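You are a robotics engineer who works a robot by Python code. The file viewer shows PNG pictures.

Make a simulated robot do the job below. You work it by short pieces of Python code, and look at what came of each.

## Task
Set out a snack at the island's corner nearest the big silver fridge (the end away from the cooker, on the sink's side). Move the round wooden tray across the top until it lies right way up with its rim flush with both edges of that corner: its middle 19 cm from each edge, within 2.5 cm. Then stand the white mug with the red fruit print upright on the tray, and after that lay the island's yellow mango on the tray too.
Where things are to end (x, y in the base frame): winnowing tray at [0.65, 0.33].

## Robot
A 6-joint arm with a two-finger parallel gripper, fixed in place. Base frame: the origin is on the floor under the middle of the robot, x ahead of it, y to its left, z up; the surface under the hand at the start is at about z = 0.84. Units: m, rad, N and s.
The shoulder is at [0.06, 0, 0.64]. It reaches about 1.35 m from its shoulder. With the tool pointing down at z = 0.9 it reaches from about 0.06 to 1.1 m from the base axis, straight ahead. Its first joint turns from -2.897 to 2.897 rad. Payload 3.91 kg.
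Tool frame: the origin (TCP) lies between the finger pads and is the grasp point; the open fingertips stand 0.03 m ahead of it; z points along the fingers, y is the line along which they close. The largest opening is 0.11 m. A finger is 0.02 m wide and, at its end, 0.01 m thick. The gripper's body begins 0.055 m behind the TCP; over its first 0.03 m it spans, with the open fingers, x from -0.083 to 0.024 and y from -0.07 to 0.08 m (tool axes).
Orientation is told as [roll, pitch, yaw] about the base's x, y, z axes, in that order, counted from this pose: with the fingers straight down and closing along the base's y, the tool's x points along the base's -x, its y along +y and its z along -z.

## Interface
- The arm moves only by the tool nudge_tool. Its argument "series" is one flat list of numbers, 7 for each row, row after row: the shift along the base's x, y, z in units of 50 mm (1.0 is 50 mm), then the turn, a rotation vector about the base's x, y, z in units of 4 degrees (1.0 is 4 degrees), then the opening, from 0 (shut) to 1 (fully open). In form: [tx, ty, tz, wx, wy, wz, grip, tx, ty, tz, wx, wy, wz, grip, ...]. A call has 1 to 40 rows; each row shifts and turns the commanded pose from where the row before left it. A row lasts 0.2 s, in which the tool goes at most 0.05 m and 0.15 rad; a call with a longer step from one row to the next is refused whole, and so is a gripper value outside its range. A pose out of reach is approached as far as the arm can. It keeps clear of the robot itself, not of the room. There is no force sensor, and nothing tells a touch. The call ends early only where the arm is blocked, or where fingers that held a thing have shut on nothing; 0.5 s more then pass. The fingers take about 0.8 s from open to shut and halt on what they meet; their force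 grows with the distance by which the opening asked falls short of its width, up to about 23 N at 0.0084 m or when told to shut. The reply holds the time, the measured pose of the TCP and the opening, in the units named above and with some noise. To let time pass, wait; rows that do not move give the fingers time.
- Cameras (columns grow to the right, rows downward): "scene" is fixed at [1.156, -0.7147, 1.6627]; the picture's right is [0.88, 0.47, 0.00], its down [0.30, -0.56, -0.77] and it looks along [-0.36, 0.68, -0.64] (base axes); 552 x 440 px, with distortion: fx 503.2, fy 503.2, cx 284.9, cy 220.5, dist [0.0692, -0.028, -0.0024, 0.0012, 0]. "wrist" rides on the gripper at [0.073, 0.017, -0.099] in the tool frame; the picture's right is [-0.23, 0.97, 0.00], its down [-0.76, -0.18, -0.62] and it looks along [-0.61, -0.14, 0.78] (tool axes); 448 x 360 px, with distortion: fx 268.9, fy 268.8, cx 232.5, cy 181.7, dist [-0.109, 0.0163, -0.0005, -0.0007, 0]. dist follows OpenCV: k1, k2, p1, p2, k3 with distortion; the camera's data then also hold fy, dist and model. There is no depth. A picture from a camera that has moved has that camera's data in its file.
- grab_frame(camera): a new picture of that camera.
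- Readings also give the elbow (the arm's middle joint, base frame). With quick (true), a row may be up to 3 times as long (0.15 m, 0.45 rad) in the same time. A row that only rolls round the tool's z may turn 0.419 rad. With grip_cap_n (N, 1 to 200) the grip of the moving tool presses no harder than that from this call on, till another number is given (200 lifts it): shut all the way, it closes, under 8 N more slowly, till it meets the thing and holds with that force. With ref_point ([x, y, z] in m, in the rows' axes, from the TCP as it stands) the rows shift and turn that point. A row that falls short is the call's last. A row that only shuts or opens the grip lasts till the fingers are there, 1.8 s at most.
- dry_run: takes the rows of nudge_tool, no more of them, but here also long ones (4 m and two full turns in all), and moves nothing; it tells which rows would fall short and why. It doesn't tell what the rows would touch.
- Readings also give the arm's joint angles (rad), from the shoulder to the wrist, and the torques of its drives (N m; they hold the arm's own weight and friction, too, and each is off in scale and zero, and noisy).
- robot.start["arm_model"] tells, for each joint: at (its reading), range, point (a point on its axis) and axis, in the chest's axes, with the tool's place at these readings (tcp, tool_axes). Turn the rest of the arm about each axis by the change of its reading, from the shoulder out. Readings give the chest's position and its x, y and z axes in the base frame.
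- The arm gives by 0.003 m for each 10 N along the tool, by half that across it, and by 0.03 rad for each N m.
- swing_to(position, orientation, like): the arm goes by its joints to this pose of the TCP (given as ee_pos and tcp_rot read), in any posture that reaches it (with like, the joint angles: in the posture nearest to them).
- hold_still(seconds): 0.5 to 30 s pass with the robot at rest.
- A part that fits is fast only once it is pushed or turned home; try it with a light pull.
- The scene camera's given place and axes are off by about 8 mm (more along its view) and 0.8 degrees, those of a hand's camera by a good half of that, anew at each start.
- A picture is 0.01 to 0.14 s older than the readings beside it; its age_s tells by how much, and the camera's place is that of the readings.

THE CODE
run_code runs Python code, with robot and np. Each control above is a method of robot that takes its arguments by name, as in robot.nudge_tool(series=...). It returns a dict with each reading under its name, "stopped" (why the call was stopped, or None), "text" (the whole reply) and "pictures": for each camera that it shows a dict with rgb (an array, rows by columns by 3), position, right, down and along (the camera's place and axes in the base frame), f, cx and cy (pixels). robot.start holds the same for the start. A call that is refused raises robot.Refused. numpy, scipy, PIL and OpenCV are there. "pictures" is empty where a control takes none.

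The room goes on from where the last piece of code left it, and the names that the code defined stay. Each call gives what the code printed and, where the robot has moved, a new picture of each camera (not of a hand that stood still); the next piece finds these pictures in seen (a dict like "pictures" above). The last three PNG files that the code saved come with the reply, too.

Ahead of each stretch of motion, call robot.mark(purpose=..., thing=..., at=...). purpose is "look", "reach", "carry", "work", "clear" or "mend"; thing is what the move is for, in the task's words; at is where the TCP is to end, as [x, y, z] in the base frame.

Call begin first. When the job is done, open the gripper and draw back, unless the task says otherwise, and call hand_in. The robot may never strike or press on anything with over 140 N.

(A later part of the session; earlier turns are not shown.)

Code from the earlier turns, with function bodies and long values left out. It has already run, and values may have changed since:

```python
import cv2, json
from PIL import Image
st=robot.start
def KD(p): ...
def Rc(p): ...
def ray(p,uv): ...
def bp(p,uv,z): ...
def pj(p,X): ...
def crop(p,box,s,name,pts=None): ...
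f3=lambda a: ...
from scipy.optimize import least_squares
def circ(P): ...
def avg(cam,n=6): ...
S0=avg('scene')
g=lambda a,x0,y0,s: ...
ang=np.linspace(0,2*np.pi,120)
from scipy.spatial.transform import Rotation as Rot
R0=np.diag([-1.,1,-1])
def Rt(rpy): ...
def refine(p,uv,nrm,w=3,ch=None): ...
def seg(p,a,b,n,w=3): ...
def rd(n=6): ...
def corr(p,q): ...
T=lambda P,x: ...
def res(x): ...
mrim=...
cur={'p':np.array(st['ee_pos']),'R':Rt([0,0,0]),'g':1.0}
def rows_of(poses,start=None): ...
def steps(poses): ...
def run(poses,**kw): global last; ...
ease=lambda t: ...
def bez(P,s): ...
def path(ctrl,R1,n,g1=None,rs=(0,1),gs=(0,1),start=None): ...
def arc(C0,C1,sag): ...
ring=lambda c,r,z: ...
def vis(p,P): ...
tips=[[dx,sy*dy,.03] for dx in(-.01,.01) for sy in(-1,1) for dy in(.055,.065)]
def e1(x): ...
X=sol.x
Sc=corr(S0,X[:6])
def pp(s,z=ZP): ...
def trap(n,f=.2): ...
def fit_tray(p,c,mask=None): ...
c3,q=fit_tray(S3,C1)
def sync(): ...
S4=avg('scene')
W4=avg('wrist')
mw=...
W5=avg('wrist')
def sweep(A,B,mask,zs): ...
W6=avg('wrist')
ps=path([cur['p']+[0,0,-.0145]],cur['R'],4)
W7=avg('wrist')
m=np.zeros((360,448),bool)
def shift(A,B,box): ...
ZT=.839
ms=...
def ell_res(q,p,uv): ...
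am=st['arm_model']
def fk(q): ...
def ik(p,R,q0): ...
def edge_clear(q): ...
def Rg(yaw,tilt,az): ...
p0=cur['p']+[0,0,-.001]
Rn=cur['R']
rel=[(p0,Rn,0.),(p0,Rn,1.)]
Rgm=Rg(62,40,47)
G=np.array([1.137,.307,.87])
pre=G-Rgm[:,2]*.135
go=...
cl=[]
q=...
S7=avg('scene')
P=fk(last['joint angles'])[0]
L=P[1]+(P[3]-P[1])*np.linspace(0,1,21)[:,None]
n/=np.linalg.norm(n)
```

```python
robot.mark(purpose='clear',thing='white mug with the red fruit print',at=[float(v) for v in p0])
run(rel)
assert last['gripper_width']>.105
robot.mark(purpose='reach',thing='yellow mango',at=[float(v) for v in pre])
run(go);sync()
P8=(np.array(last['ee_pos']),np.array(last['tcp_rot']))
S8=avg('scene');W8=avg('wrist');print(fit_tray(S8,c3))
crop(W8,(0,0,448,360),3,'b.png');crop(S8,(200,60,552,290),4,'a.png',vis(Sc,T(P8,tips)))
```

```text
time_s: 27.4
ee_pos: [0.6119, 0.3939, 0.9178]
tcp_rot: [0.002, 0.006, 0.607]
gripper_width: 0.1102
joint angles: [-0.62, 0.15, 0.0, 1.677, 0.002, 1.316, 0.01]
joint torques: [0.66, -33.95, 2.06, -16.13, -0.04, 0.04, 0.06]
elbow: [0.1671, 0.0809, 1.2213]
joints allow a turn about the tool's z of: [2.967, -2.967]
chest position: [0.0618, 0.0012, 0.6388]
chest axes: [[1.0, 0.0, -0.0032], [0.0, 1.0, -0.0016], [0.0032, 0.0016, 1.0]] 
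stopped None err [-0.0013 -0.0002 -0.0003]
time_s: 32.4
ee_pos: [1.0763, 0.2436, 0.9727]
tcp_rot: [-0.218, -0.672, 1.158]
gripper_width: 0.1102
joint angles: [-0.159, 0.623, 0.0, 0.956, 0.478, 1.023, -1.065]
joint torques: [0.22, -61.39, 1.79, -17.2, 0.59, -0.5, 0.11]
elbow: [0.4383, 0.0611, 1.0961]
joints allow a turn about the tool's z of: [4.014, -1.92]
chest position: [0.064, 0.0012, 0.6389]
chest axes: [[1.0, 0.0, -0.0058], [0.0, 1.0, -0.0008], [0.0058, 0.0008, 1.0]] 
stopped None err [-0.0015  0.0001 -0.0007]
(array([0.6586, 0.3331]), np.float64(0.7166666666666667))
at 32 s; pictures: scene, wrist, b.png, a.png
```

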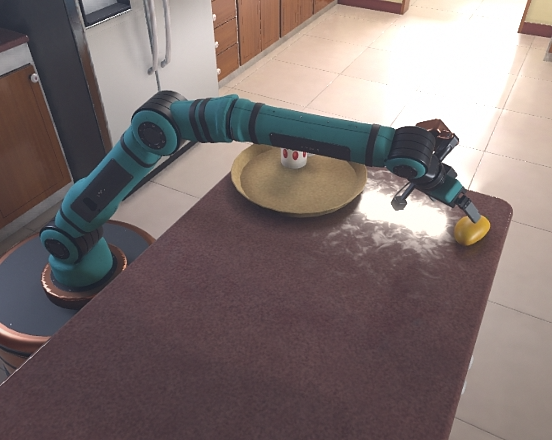

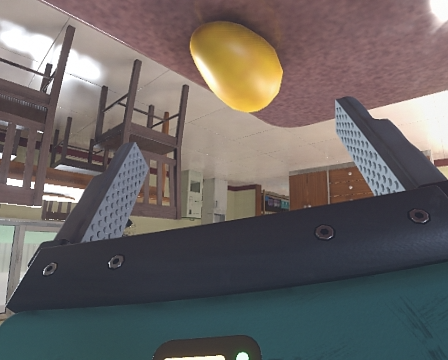

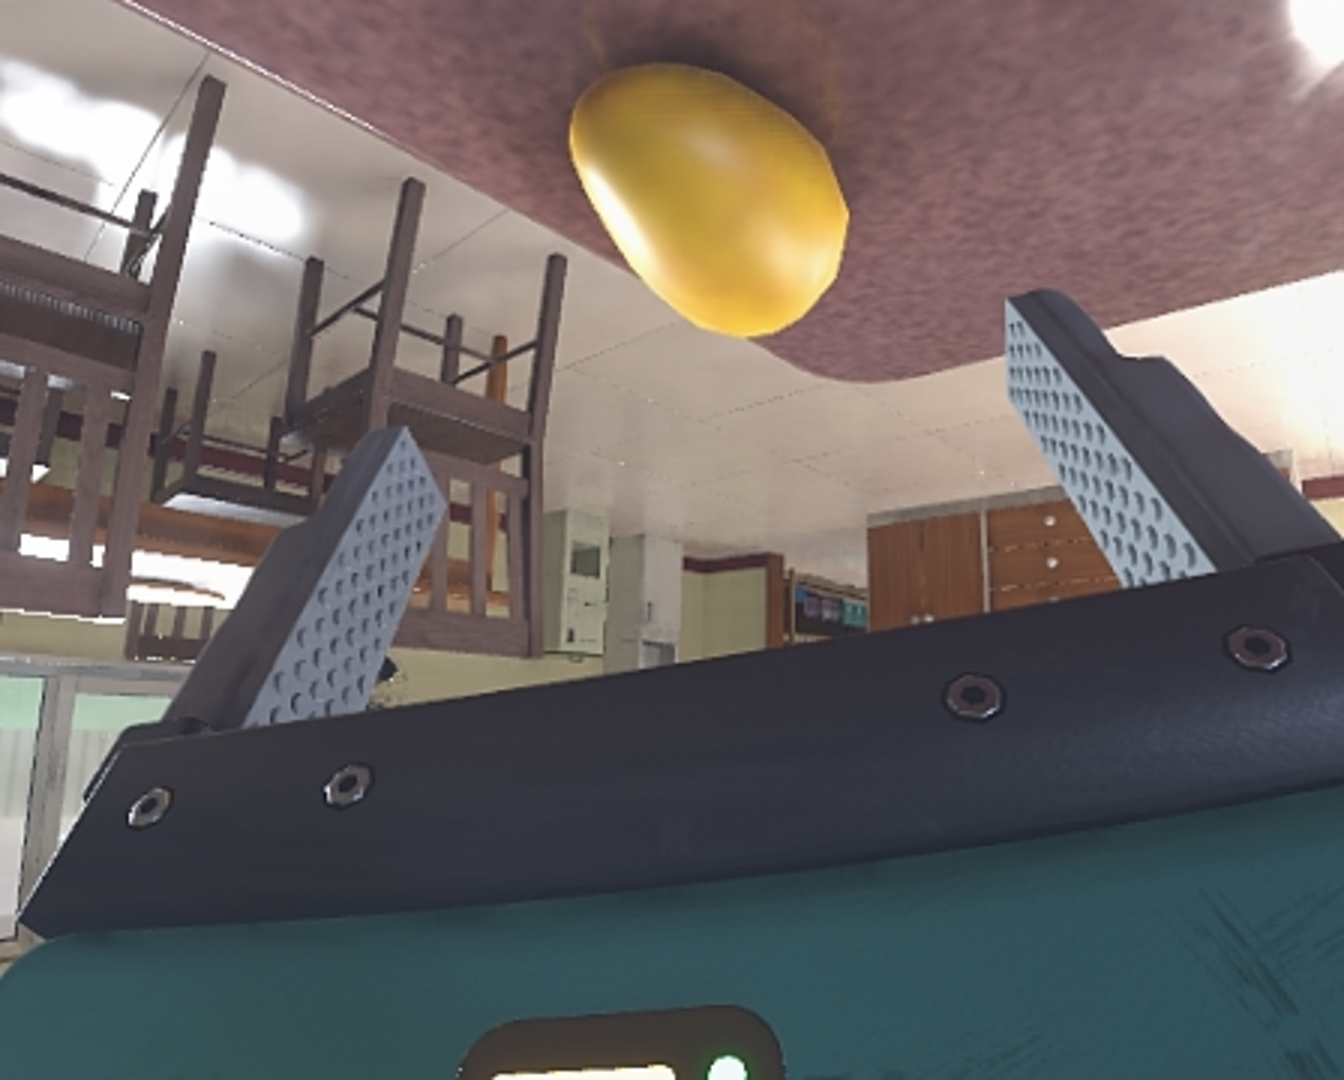

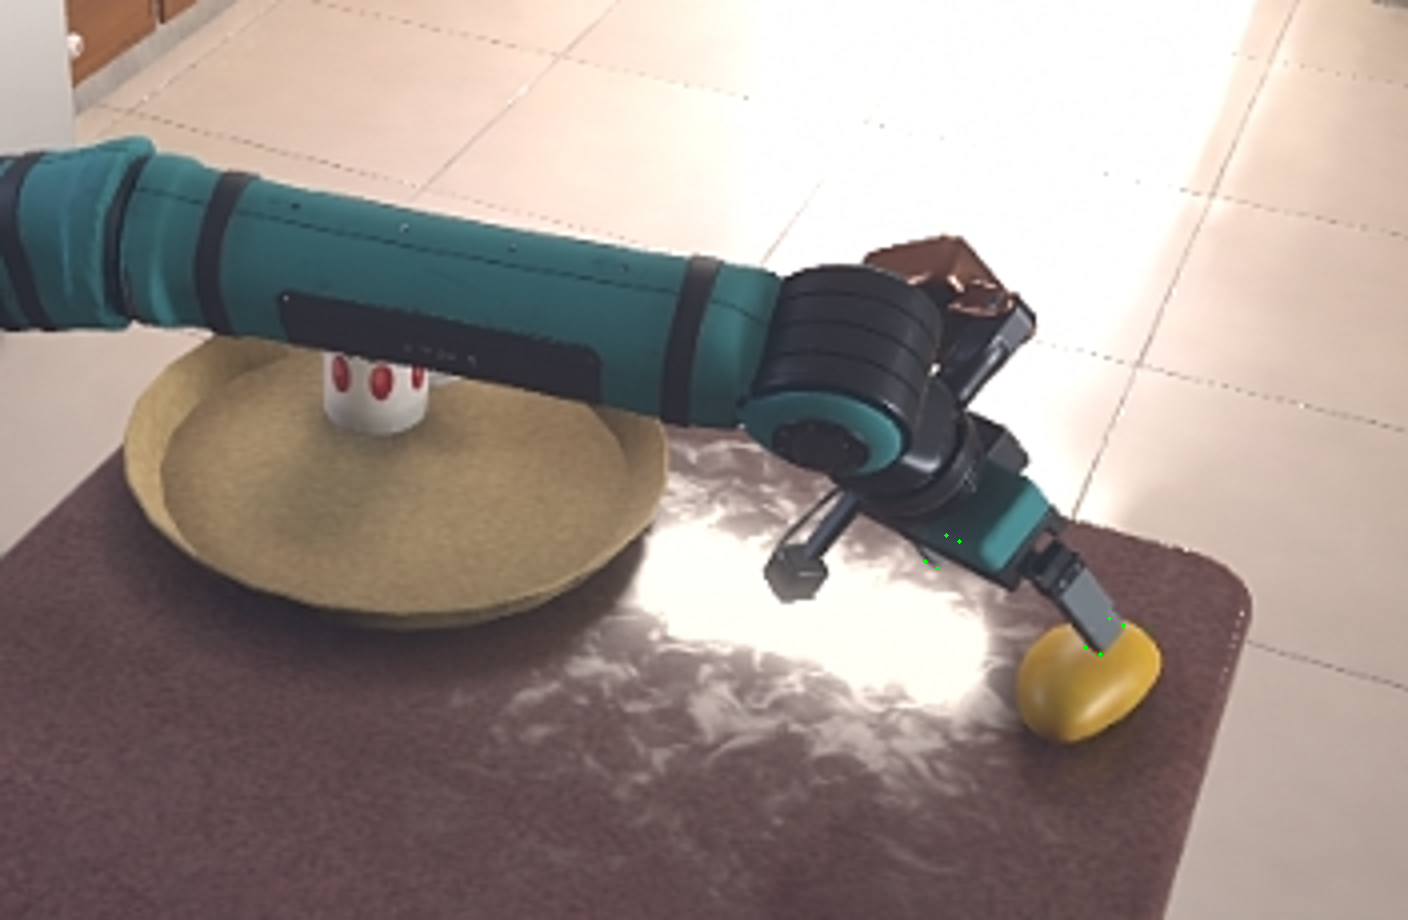

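```python
wF=seg(W8,f3([930,372]),f3([1000,354]),3,2);wF=np.r_[wF,seg(W8,f3([1120,326]),f3([1335,271]),5,2)]
wR=f3([[125,3],[205,46],[370,134],[500,205],[600,256]])
wF7=np.array([[418,68],[432,47],[446,27]],float)
def e2(x):
    w=corr(W8,x[6:12]);zt,xl,yf,xr,a=x[12:17]
    P=bp(w,wF,zt);Q=bp(w,wR,zt);P7=bp(corr(W7,x[6:12]),wF7,zt)
    A=bp(corr(W4,x[6:12]),mw,x[21]);B=bp(corr(S0,x[:6]),mrim,x[21]);AB=np.r_[A,B]
    return np.r_[(P[:,1]-yf-a*(P[:,0]-.65))/.005,(Q[:,0]-xr+a*(Q[:,1]-.33))/.003,(P7[:,1]-yf-a*(P7[:,0]-.65))/.002,(zt-.839)/.001,(np.hypot(AB[:,0]-x[22],AB[:,1]-x[23])-x[24])/.002]
extra=[e1,e2];Xo=X.copy()
print(bp(corr(W8,X[6:12]),wF,ZT)[:,:2].T,bp(corr(W8,X[6:12]),wR,ZT)[:,:2].T,bp(corr(W7,X[6:12]),wF7,ZT)[:,:2].T,sep='\n')
sol=least_squares(res,np.r_[X[:21],.944,.603,-.02,.04],x_scale=.01);X=sol.x;print(X[:6],X[6:12],X[12:],sol.cost,sep='\n');Sc=corr(S0,X[:6]);print('tray',fit_tray(S4,c3))
w8=corr(W8,X[6:12])
mw8=f3([[569,135],[577,100],[605,73],[650,62],[700,66],[745,84],[790,112],[822,145],[840,180],[849,215],[843,258],[825,292],[795,322],[755,337],[715,332],[680,316],[645,282],[610,235],[583,185]])
def ell2(q,p,uv):
    R=Rot.from_euler('ZYX',q[6:9]).as_matrix();ax=q[3:6]
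    o=((p['position']-q[:3])@R)/ax;d=(ray(p,uv)@R)/ax;d/=np.linalg.norm(d,axis=1)[:,None]
    return (np.linalg.norm(np.cross(d,o),axis=1)-1)*.036
def rr(q):
    R=Rot.from_euler('ZYX',q[6:9]).as_matrix();s=dict(Sc);s['position']=Sc['position']+Rc(Sc)[:,:2]@q[9:11]
    return np.r_[ell2(q,s,ms)/.0015,ell2(q,w8,mw8)/.0015,(q[2]-np.linalg.norm(R[2]*q[3:6])-X[12])/.001,q[7]/.15,q[8]/.5,q[9:11]/.002]
r=least_squares(rr,[1.136,.308,.87,.054,.034,.03,1.25,0,0,0,0],x_scale=[.01]*6+[.3]*3+[.01]*2);E=r.x;print(E[:6],np.degrees(E[6:9]),E[9:],r.cost,np.sqrt(np.diag(np.linalg.inv(r.jac.T@r.jac))))
RE=Rot.from_euler('ZYX',E[6:9]).as_matrix()
circs=np.r_[np.c_[np.cos(ang),np.sin(ang),0*ang],np.c_[0*ang,np.cos(ang),np.sin(ang)],np.c_[np.cos(ang),0*ang,np.sin(ang)]][::2]*E[3:6]@RE.T+E[:3]
crop(W8,(160,0,320,140),6,'b.png',vis(w8,circs));crop(S0,(435,195,515,265),10,'a.png',vis(Sc,circs))
crop(W7,(370,0,448,120),8,'c.png',wF7)
```

```text
[[1.1599 1.1415 1.1241 1.0703 1.0483 1.0276 1.0079 0.9891]
 [0.5033 0.5031 0.5036 0.5038 0.5033 0.5042 0.5036 0.5031]]
[[1.2047 1.2056 1.2069 1.208  1.2065]
 [0.1688 0.1887 0.2368 0.2846 0.3284]]
[[0.5402 0.5253 0.5117]
 [0.5005 0.4998 0.4997]]
[ 0.0021 -0.0022 -0.0088 -0.0125  0.0076 -0.0049]
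[-0.0006  0.0026  0.0002 -0.0025  0.0009 -0.0026]
[ 0.8377  0.4645  0.503   1.2093  0.0077  0.963  -0.0833  0.19    0.0315
  0.9443  0.6024 -0.0207  0.0396]
27.262402433284908
tray (array([0.6567, 0.3287]), np.float64(0.8333333333333334))
[1.1315 0.3098 0.8638 0.0561 0.0342 0.0261] [72.8193 -1.1914  4.9376] [-0.0001  0.0003] 15.373986871769153 [0.0015 0.0018 0.0014 0.0022 0.0006 0.0016 0.0302 0.0598 0.097  0.0016
 0.001 ]
at 32 s; pictures: b.png, a.png, c.png
```

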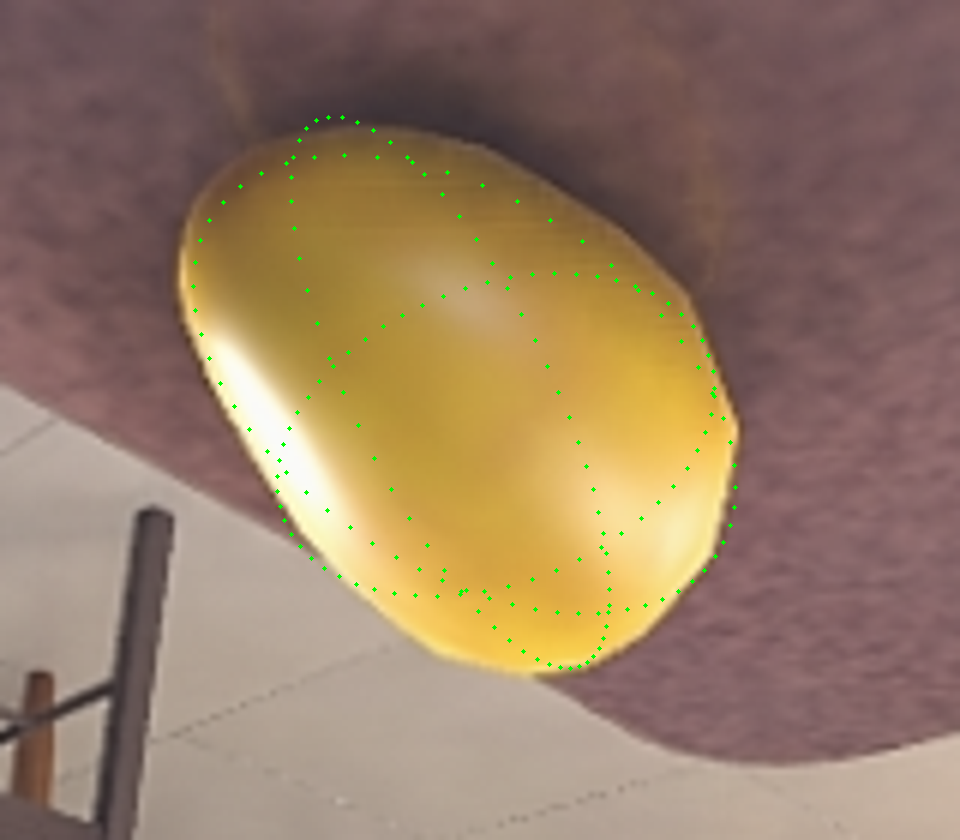

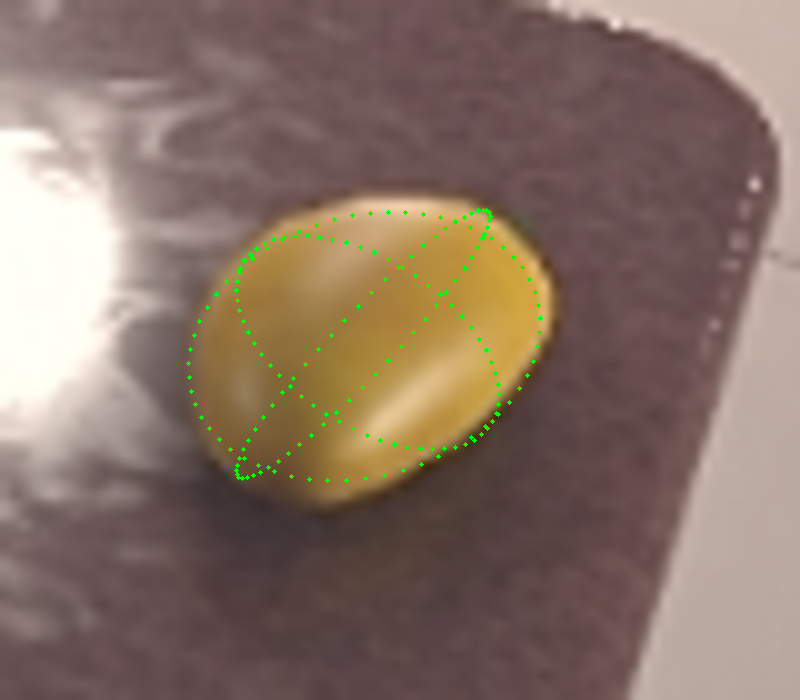

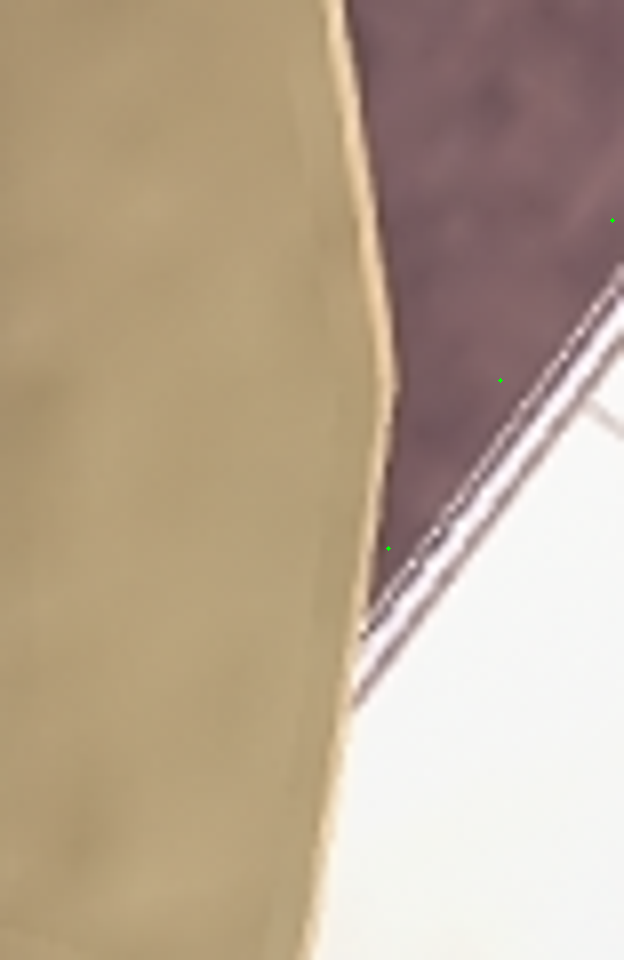

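```python
wF7=g([[355,710],[490,522],[622,340]],370,0,8)
sol=least_squares(res,X,x_scale=.01);X=sol.x;print(X[:6],X[6:12],X[12:],sol.cost,sep='\n');Sc=corr(S0,X[:6]);print('tray',fit_tray(S4,c3),'edge',bp(corr(W7,X[6:12]),wF7,X[12]-.002))
w8=corr(W8,X[6:12])
r=least_squares(rr,E,x_scale=[.01]*6+[.3]*3+[.01]*2);E=r.x;print(E[:6],np.degrees(E[6:9]),E[9:],r.cost);RE=Rot.from_euler('ZYX',E[6:9]).as_matrix()
for yaw,tilt,az in[(62,40,47),(70,40,50),(70,45,55),(70,50,58),(70,50,62),(68,48,56),(66,48,58),(70,55,62),(72,45,50)]:
    R=Rg(yaw,tilt,az);tcp=E[:3]-R[:,2]*.02-R[:,0]*.002
    q,e=ik(tcp,R,last['joint angles']);y=R[:,1]
    sp=RE@(E[3:6]**2*(RE.T@y))/np.linalg.norm(E[3:6]*(RE.T@y))
    low=min((tcp+R@[dx,dy,.03])[2] for dx in(-.01,.01) for dy in(-.056,.056))
    print(yaw,tilt,az,'clr',round(edge_clear(q),3),'y az',round(np.degrees(np.arctan2(y[1],y[0]))-90,1),'yz',y[2].round(2),'contact',(sp@R).round(4),'tip',round(low-ZT,4),'cam',round((tcp+R@[.1,.03,-.095])[2]-ZT,3),'wrist',fk(q)[0][5].round(3))
```

```text
[-0.0007 -0.0006 -0.0103 -0.0105  0.0108 -0.0041]
[-0.0004  0.002   0.0004 -0.0067 -0.0005 -0.0033]
[ 0.8371  0.4649  0.5086  1.2114  0.0049  0.9636 -0.0829  0.1904  0.0323
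  0.9449  0.6025 -0.0203  0.0395]
26.032363403441458
tray (array([0.6573, 0.3312]), np.float64(0.9166666666666666)) edge [[0.5528 0.5108 0.8351]
 [0.5345 0.5102 0.8351]
 [0.5178 0.51   0.8351]]
[1.1331 0.3115 0.8631 0.0563 0.0344 0.0259] [73.0009 -1.6782  3.5675] [-0.0006  0.0008] 15.504183634516936
62 40 47 clr 0.12 y az 58.6 yz -0.17 contact [-0.0127  0.0357  0.0049] tip 0.0021 cam 0.046 wrist [1.035 0.207 1.037]
70 40 50 clr 0.115 y az 65.6 yz -0.22 contact [-0.0081  0.0342  0.0007] tip -0.0008 cam 0.046 wrist [1.041 0.202 1.037]
70 45 55 clr 0.116 y az 65.7 yz -0.18 contact [-0.0076  0.0344  0.0019] tip 0.0013 cam 0.033 wrist [1.042 0.182 1.023]
70 50 58 clr 0.118 y az 65.8 yz -0.16 contact [-0.0071  0.0345  0.0028] tip 0.0027 cam 0.02 wrist [1.042 0.167 1.009]
70 50 62 clr 0.108 y az 67.2 yz -0.11 contact [-0.0057  0.0345  0.0025] tip 0.0056 cam 0.02 wrist [1.053 0.16  1.009]
68 48 56 clr 0.12 y az 64.1 yz -0.15 contact [-0.0083  0.0347  0.0037] tip 0.0029 cam 0.025 wrist [1.04  0.174 1.015]
66 48 58 clr 0.115 y az 63.4 yz -0.1 contact [-0.0083  0.035   0.0048] tip 0.0057 cam 0.026 wrist [1.045 0.171 1.015]
70 55 62 clr 0.115 y az 66.6 yz -0.11 contact [-0.0058  0.0345  0.0033] tip 0.0054 cam 0.007 wrist [1.047 0.15  0.994]
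72 45 50 clr 0.127 y az 65.9 yz -0.26 contact [-0.0081  0.034   0.0006] tip -0.0031 cam 0.033 wrist [1.031 0.191 1.023]
at 32 s; pictures: none, as the robot has not moved
```

```python
def Rg2(psi,tilt,roll):return Rot.from_euler('ZXY',[psi,roll,-tilt],degrees=True).as_matrix()@R0
Rs=Rt([.004,.005,.607]);ts=np.array([.6119,.393,.9329])
d=ray(Sc,g([[293,218],[322,262],[362,232],[335,180]],210,60,6))@Rs;o=(Sc['position']-ts)@Rs
cam=o+d*((.017-o[1])/d[:,1])[:,None];print(cam)
for psi,tilt,roll in[(71,42,-6),(71,44,-6),(71,42,-8),(72,44,-7),(70,44,-6),(72,45,-5)]:
    R=Rg2(psi,tilt,roll);tcp=E[:3]+[0,0,.001]-R[:,2]*.019-R[:,0]*.002
    q,e=ik(tcp,R,last['joint angles']);y=R[:,1]
    sp=RE@(E[3:6]**2*(RE.T@y))/np.linalg.norm(E[3:6]*(RE.T@y))
    low=min((tcp+R@[dx,dy,.03])[2] for dx in(-.01,.01) for dy in(-.057,.057))
    print(psi,tilt,roll,'clr',round(edge_clear(q),3),q.round(2),'yz',y[2].round(2),'contact',(sp@R).round(4),'tip',round(low-ZT,4),'cam',round((tcp+cam@R.T)[:,2].min()-ZT,3))
```

```text
[[ 0.0991  0.017  -0.1169]
 [ 0.0865  0.017  -0.095 ]
 [ 0.0683  0.017  -0.1088]
 [ 0.0802  0.017  -0.1341]]
71 42 -6 clr 0.086 [-0.17  0.85  0.    0.75  0.64  1.15 -1.26] yz -0.1 contact [-0.003   0.0342 -0.0007] tip 0.0056 cam 0.051
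71 44 -6 clr 0.089 [-0.17  0.84  0.    0.77  0.69  1.13 -1.29] yz -0.1 contact [-0.003   0.0342 -0.0006] tip 0.0057 cam 0.046
71 42 -8 clr 0.093 [-0.18  0.83  0.    0.78  0.64  1.11 -1.28] yz -0.14 contact [-0.0033  0.0341 -0.0011] tip 0.0037 cam 0.051
72 44 -7 clr 0.089 [-0.17  0.84  0.    0.77  0.69  1.13 -1.31] yz -0.12 contact [-0.0024  0.0342 -0.0015] tip 0.0047 cam 0.046
70 44 -6 clr 0.092 [-0.17  0.83  0.    0.78  0.68  1.11 -1.28] yz -0.1 contact [-0.0038  0.0343  0.0001] tip 0.0057 cam 0.046
72 45 -5 clr 0.084 [-0.16  0.85  0.    0.75  0.72  1.16 -1.3 ] yz -0.09 contact [-0.0021  0.0343 -0.001 ] tip 0.0067 cam 0.044
at 32 s; pictures: none, as the robot has not moved
```

```python
Rgm=Rg2(70.5,45,-6);gp=E[:3]+[0,0,.0015]-Rgm[:,2]*.019-Rgm[:,0]*.002
ps=path([gp-Rgm[:,2]*.06+[0,0,.005],gp],Rgm,10,g1=.86,rs=(0,.6),gs=(0,.8))
print(steps(ps),robot.dry_run(series=rows_of(ps))['text'])
robot.mark(purpose='reach',thing='yellow mango',at=[float(v) for v in gp])
run(ps);sync()
P9=(np.array(last['ee_pos']),np.array(last['tcp_rot']))
S9=avg('scene');W9=avg('wrist');w9=corr(W9,X[6:12])
circs=np.r_[np.c_[np.cos(ang),np.sin(ang),0*ang],np.c_[0*ang,np.cos(ang),np.sin(ang)],np.c_[np.cos(ang),0*ang,np.sin(ang)]][::2]*E[3:6]@RE.T+E[:3]
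crop(W9,(0,0,448,360),3,'b.png',vis(w9,circs));crop(S9,(380,150,530,280),7,'a.png')
```

```text
(10, np.float64(0.018005738365746253), np.float64(0.06254102065727421)) every row is in reach
time_s: 34.6
ee_pos: [1.1276, 0.2996, 0.8791]
tcp_rot: [-0.147, -0.781, 1.338]
gripper_width: 0.0951
joint angles: [-0.166, 0.817, 0.0, 0.803, 0.71, 1.11, -1.304]
joint torques: [0.6, -69.68, 1.99, -16.59, 0.8, -0.33, 0.1]
elbow: [0.5223, 0.0768, 1.0138]
joints allow a turn about the tool's z of: [4.189, -1.571]
chest position: [0.0644, 0.0014, 0.6389]
chest axes: [[1.0, -0.0001, -0.0065], [0.0001, 1.0, -0.001], [0.0065, 0.001, 1.0]] 
stopped None err [-0.     -0.001  -0.0002]
at 35 s; pictures: scene, wrist, b.png, a.png
```

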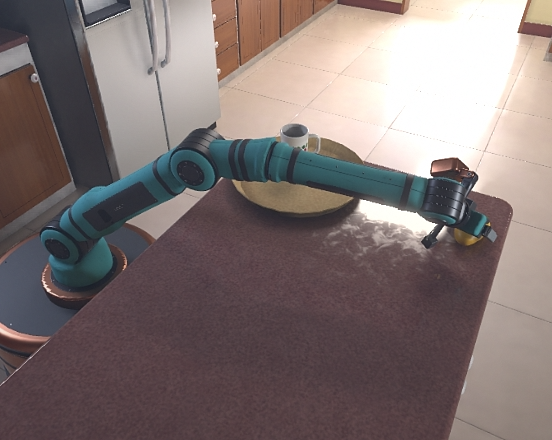

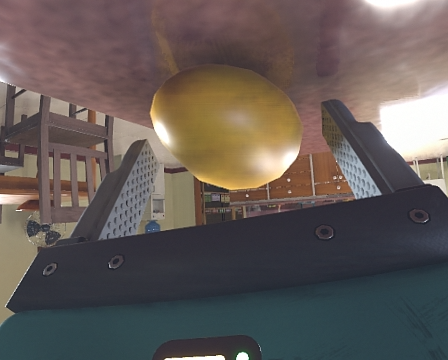

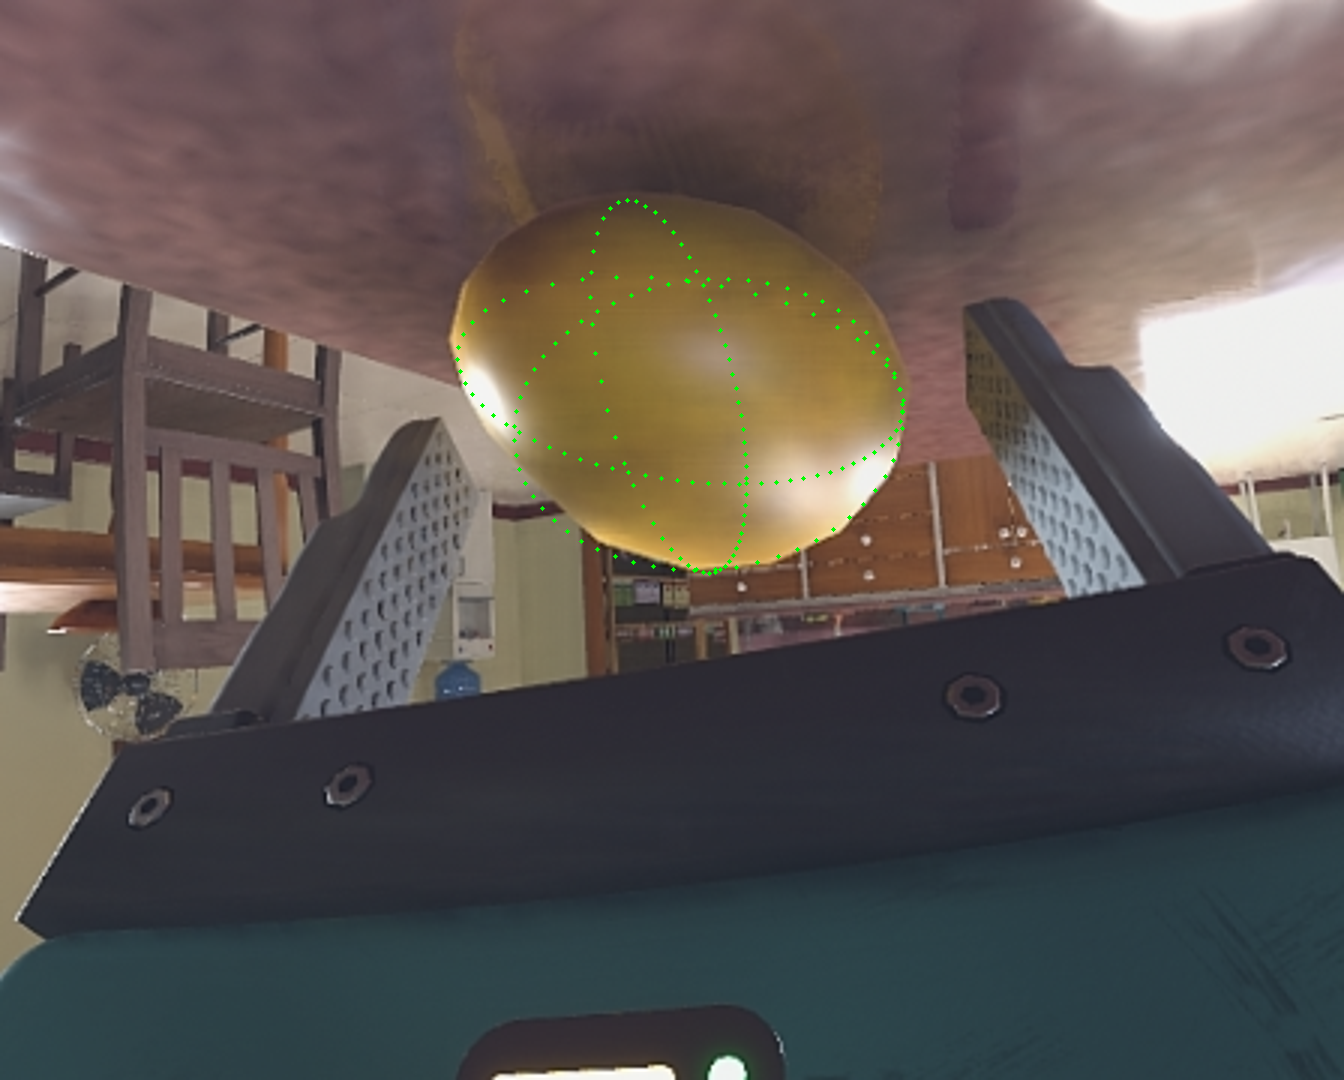

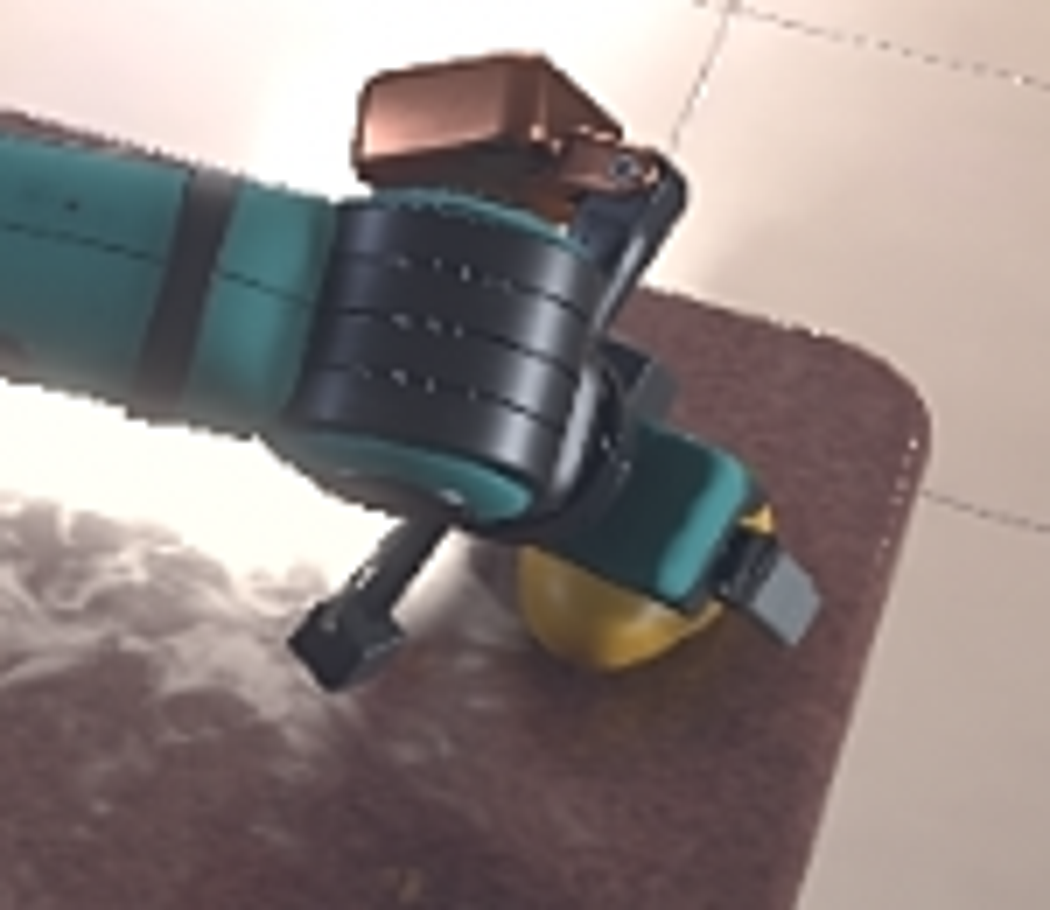

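```python
run([(cur['p'],cur['R'],0.)],grip_cap_n=16);sync();Pg=cur['p'].copy();Rgg=cur['R'].copy()
W10=avg('wrist');crop(W10,(0,0,448,360),2,'b.png',vis(corr(W10,X[6:12]),circs))
```

```text
time_s: 36.5
ee_pos: [1.1279, 0.2996, 0.8787]
tcp_rot: [-0.149, -0.782, 1.337]
gripper_width: 0.059
joint angles: [-0.166, 0.819, 0.0, 0.801, 0.709, 1.11, -1.304]
joint torques: [1.58, -69.98, 2.05, -16.7, 0.6, -0.31, 0.11]
elbow: [0.5175, 0.0761, 1.0118]
joints allow a turn about the tool's z of: [4.189, -1.571]
chest position: [0.0644, 0.0014, 0.6389]
chest axes: [[1.0, 0.0001, -0.0065], [-0.0001, 1.0, -0.001], [0.0065, 0.001, 1.0]] 
stopped None err [ 0.0003  0.     -0.0004]
at 36 s; pictures: scene, wrist, b.png
```

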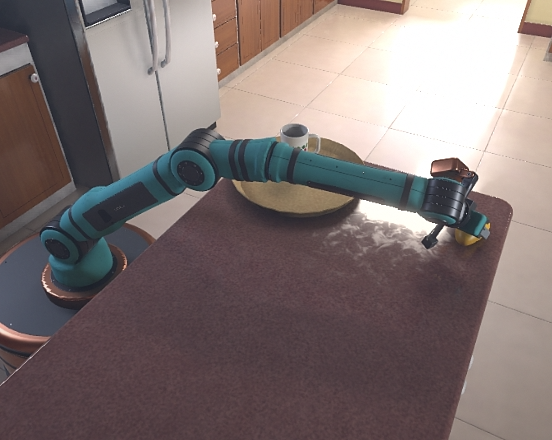

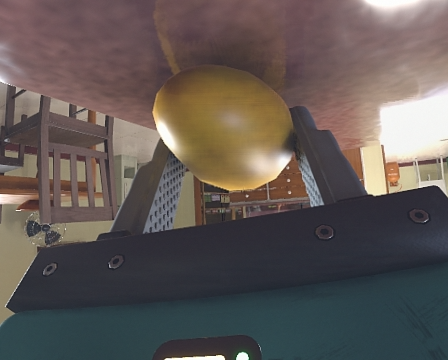

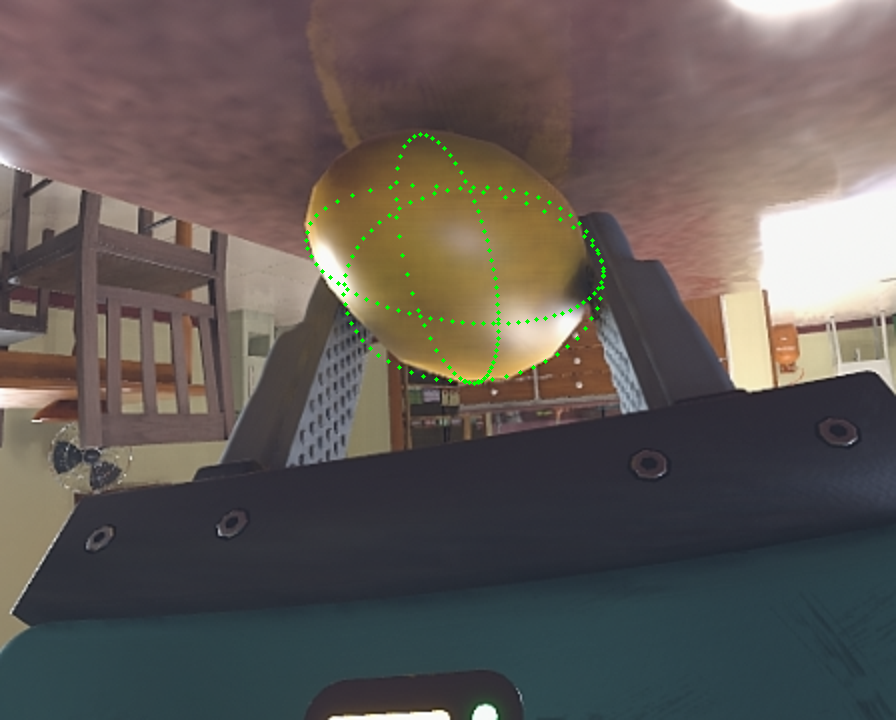

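```python
Rpl=Rot.from_euler('z',-18,degrees=True).as_matrix()@Rgg
off=Rpl@(Rgg.T@(E[:3]-Pg));tp=np.r_[np.array([.735,.295])-off[:2],Pg[2]+.004];print(tp)
robot.mark(purpose='carry',thing='yellow mango',at=[float(v) for v in tp])
ps=path([Pg+[0,0,.025],Pg+[-.012,0,.04]],Rgg,6)
run(ps);sync()
W11=avg('wrist');Image.fromarray(np.hstack([W10['rgb'][30:260,90:380],W11['rgb'][30:260,90:380]])).resize((1450,575),Image.BICUBIC).save('a.png')
```

```text
[0.7264 0.2853 0.8827]
time_s: 38.1
ee_pos: [1.1164, 0.3, 0.9172]
tcp_rot: [-0.146, -0.777, 1.338]
gripper_width: 0.0591
joint angles: [-0.169, 0.791, 0.0, 0.778, 0.691, 1.147, -1.265]
joint torques: [0.55, -71.06, 1.76, -18.17, 1.06, -0.48, 0.1]
elbow: [0.5092, 0.0762, 1.0214]
joints allow a turn about the tool's z of: [4.189, -1.745]
chest position: [0.0645, 0.0014, 0.6389]
chest axes: [[1.0, 0.0, -0.0066], [0.0, 1.0, -0.0011], [0.0066, 0.0011, 1.0]] 
stopped None err [ 0.0005  0.0004 -0.0015]
at 38 s; pictures: scene, wrist, a.png
```

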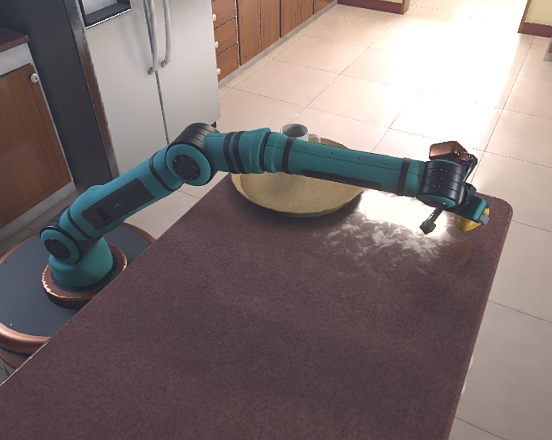

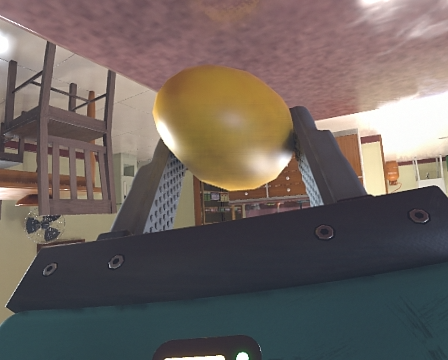

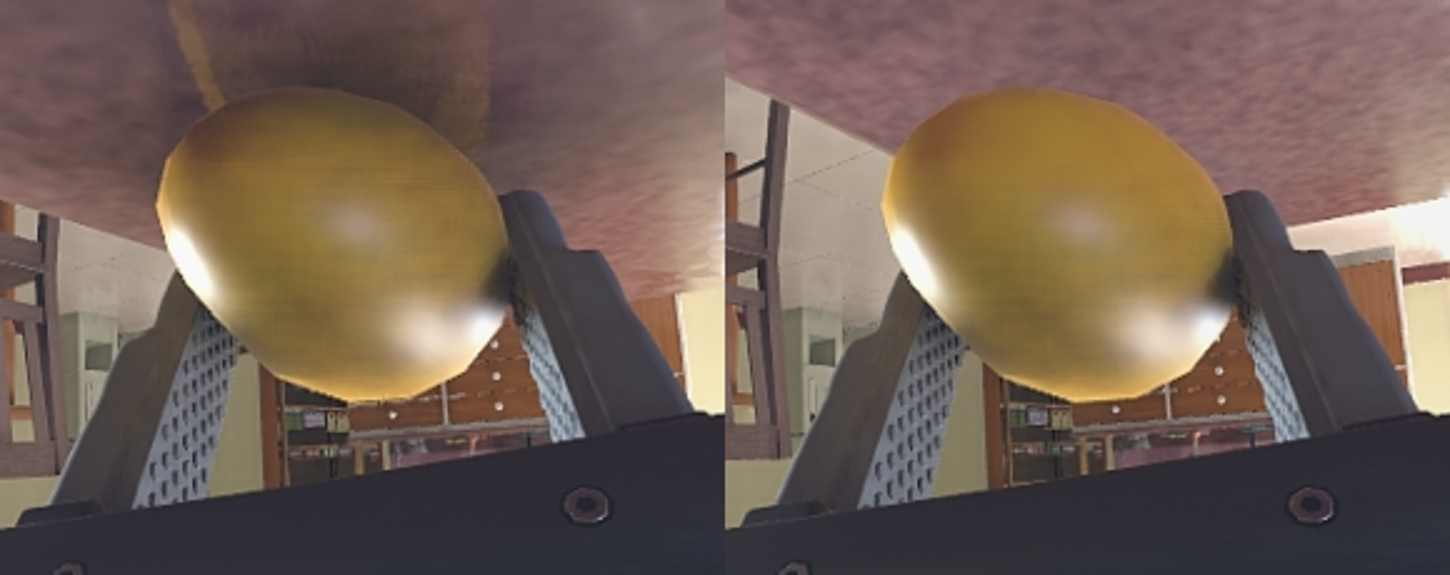

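```python
p0=cur['p'];end=tp+[0,0,.008]
ps=path([p0+[-.08,0,.04],np.r_[.86,.285,.97],np.r_[tp[:2],.99],end],Rpl,20,rs=(0,.9))
q=last['joint angles'];mug=np.array([.612,.394])
body=np.array([[x,y,z] for x in(-.083,-.03,.024) for y in(-.07,.08) for z in(-.055,-.085)]+[[0,.07,0],[0,.065,.03]])
for p,R,_ in ps[1::2]:
    q,e=ik(p,R,q);B=p+body@R.T;Cm=p+cam@R.T
    print(p.round(3),q.round(2),round(edge_clear(q),3),'mug gap',round(np.linalg.norm(B[:,:2]-mug,axis=1).min()-.04,3),'cam r,z',np.linalg.norm(Cm[1,:2]-c3).round(3),Cm[:,2].min().round(3))
d=robot.dry_run(series=rows_of(ps))['text'];print(steps(ps),d)
assert d.startswith('every')
run(ps);sync()
S12=avg('scene');crop(S12,(210,60,400,230),6,'a.png')
```

```text
[1.105 0.3   0.922] [-0.17  0.78  0.    0.81  0.69  1.13 -1.27] 0.117 mug gap 0.37 cam r,z 0.414 0.927
[1.074 0.299 0.933] [-0.18  0.69  0.    0.95  0.7   1.08 -1.27] 0.154 mug gap 0.339 cam r,z 0.382 0.938
[1.027 0.297 0.945] [-0.19  0.58  0.    1.12  0.7   1.   -1.27] 0.201 mug gap 0.293 cam r,z 0.335 0.949
[0.969 0.294 0.955] [-0.2   0.45  0.    1.3   0.7   0.91 -1.26] 0.249 mug gap 0.238 cam r,z 0.279 0.959
[0.905 0.291 0.962] [-0.22  0.33  0.    1.47  0.7   0.83 -1.23] 0.293 mug gap 0.178 cam r,z 0.223 0.966
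[0.841 0.288 0.964] [-0.24  0.22  0.    1.63  0.69  0.75 -1.19] 0.33 mug gap 0.121 cam r,z 0.175 0.968
[0.782 0.286 0.956] [-0.27  0.12  0.    1.76  0.68  0.67 -1.14] 0.358 mug gap 0.069 cam r,z 0.147 0.96
[0.74  0.285 0.933] [-0.3   0.06  0.    1.88  0.68  0.59 -1.12] 0.374 mug gap 0.036 cam r,z 0.14 0.937
[0.727 0.285 0.903] [-0.3   0.05  0.    1.94  0.74  0.54 -1.18] 0.375 mug gap 0.028 cam r,z 0.141 0.907
[0.726 0.285 0.891] [-0.3   0.06  0.    1.96  0.76  0.53 -1.21] 0.373 mug gap 0.027 cam r,z 0.142 0.895
(20, np.float64(0.032506318786194977), np.float64(0.026354709154141304)) every row is in reach
time_s: 42.4
ee_pos: [0.7279, 0.2853, 0.8922]
tcp_rot: [-0.147, -0.793, 1.019]
gripper_width: 0.0591
joint angles: [-0.304, 0.049, 0.0, 1.963, 0.775, 0.525, -1.218]
joint torques: [0.6, -28.78, 1.64, -17.43, 0.46, -0.43, 0.17]
elbow: [0.13, 0.0204, 1.23]
joints allow a turn about the tool's z of: [4.189, -1.745]
chest position: [0.0626, 0.0005, 0.6395]
chest axes: [[1.0, 0.0, -0.0033], [0.0, 1.0, -0.0008], [0.0033, 0.0008, 1.0]] 
stopped None err [ 0.0015 -0.      0.0015]
at 42 s; pictures: scene, wrist, a.png
```

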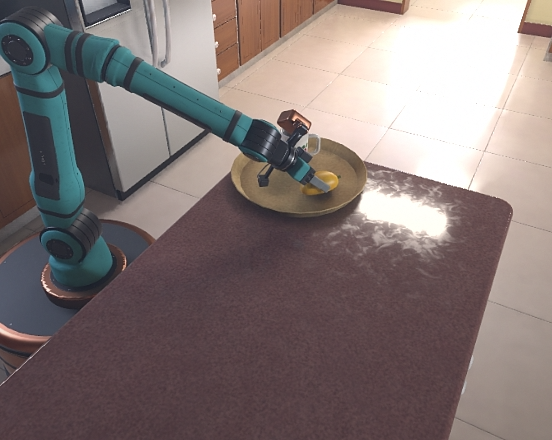

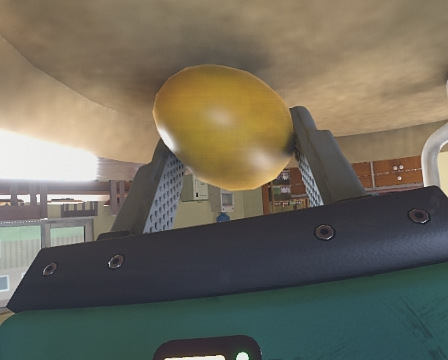

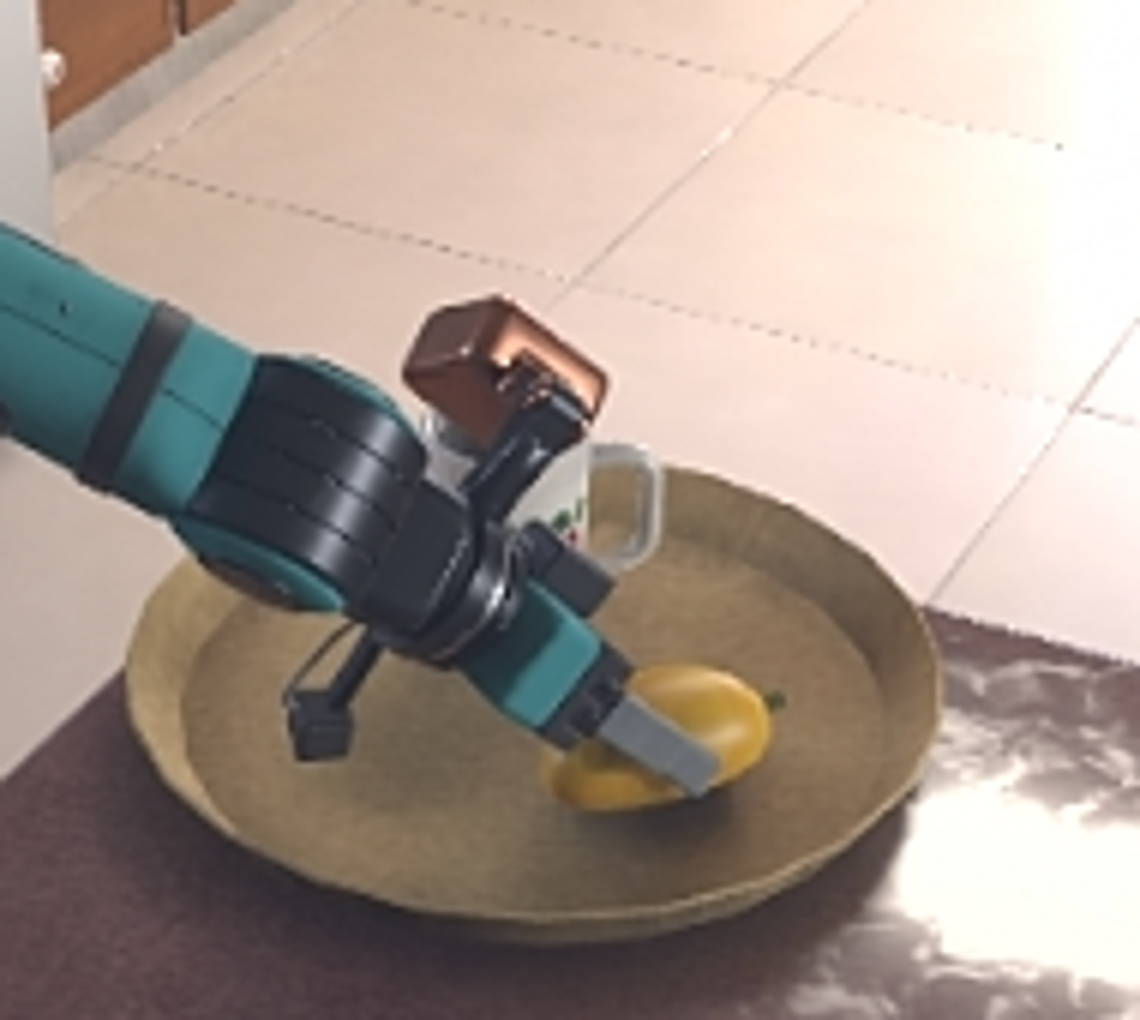

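```python
run(path([cur['p']+[0,0,-.0108]],cur['R'],4));sync()
robot.mark(purpose='clear',thing='yellow mango',at=[float(v) for v in cur['p']+[-.03,-.1,.19]])
run([(cur['p'],cur['R'],.62),(cur['p'],cur['R'],.84)]);sync()
```

```text
time_s: 43.3
ee_pos: [0.7258, 0.2866, 0.8836]
tcp_rot: [-0.149, -0.796, 1.02]
gripper_width: 0.0591
joint angles: [-0.305, 0.052, 0.0, 1.976, 0.799, 0.511, -1.246]
joint torques: [0.27, -24.75, 1.89, -13.87, 0.2, -0.03, 0.23]
elbow: [0.1316, 0.0213, 1.2308]
joints allow a turn about the tool's z of: [4.189, -1.745]
chest position: [0.0624, 0.0004, 0.6395]
chest axes: [[1.0, 0.0, -0.003], [0.0, 1.0, -0.0007], [0.003, 0.0007, 1.0]] 
stopped None err [-0.0021  0.0013  0.0022]
time_s: 44.3
ee_pos: [0.7253, 0.2855, 0.8815]
tcp_rot: [-0.15, -0.792, 1.021]
gripper_width: 0.0922
joint angles: [-0.305, 0.054, 0.0, 1.977, 0.801, 0.51, -1.246]
joint torques: [0.54, -27.58, 1.87, -15.75, 0.3, -0.27, 0.13]
elbow: [0.1316, 0.0238, 1.2293]
joints allow a turn about the tool's z of: [4.189, -1.745]
chest position: [0.0625, 0.0005, 0.6395]
chest axes: [[1.0, 0.0, -0.0031], [0.0, 1.0, -0.0007], [0.0031, 0.0007, 1.0]] 
stopped None err [-0.0005 -0.0011 -0.0021]
at 44 s; pictures: scene, wrist
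```

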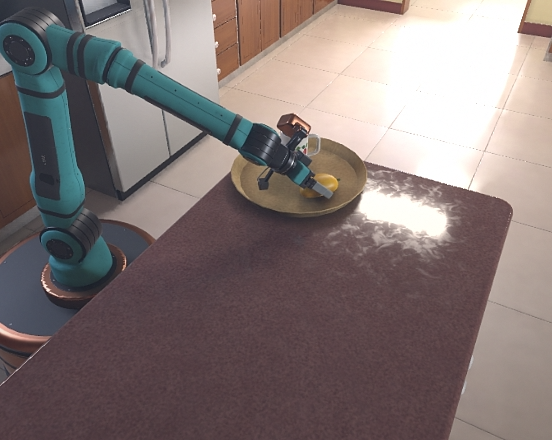

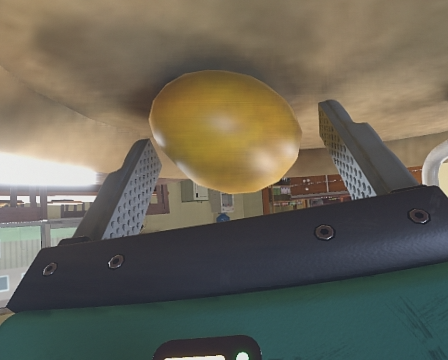

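```python
p0=cur['p'];end=np.array([.66,.18,1.08])
robot.mark(purpose='clear',thing='yellow mango',at=[float(v) for v in end])
ps=path([p0-cur['R'][:,2]*.05+[0,0,.06],end],Rg2(52,25,0),12,g1=1.,rs=(.35,1),gs=(.35,.9))
run(ps,grip_cap_n=200);sync()
S13=avg('scene');W13=avg('wrist');c,q=fit_tray(S13,c3);print('tray',c,q,'to edges',c[0]-X[13],.511-c[1])
crop(S13,(210,80,400,230),6,'a.png',vis(Sc,np.r_[ring([.612,.394],.04,.948)[::6]]));crop(W13,(0,0,448,360),2,'b.png')
```

```text
time_s: 47.5
ee_pos: [0.6596, 0.1793, 1.0818]
tcp_rot: [0.001, -0.435, 0.904]
gripper_width: 0.1081
joint angles: [-0.201, -0.066, 0.0, 1.658, 0.295, 1.222, -0.761]
joint torques: [0.84, -20.41, 2.13, -16.82, 0.36, -0.4, 0.09]
elbow: [0.0651, 0.0019, 1.2341]
joints allow a turn about the tool's z of: [3.665, -2.094]
chest position: [0.0622, 0.0003, 0.6395]
chest axes: [[1.0, 0.0, -0.0027], [0.0, 1.0, -0.0004], [0.0027, 0.0004, 1.0]] 
stopped None err [-0.0004 -0.0007  0.0018]
tray [0.6576 0.3312] 0.8416666666666667 to edges 0.19274664364828958 0.17977674098836222
at 48 s; pictures: scene, wrist, a.png, b.png
```

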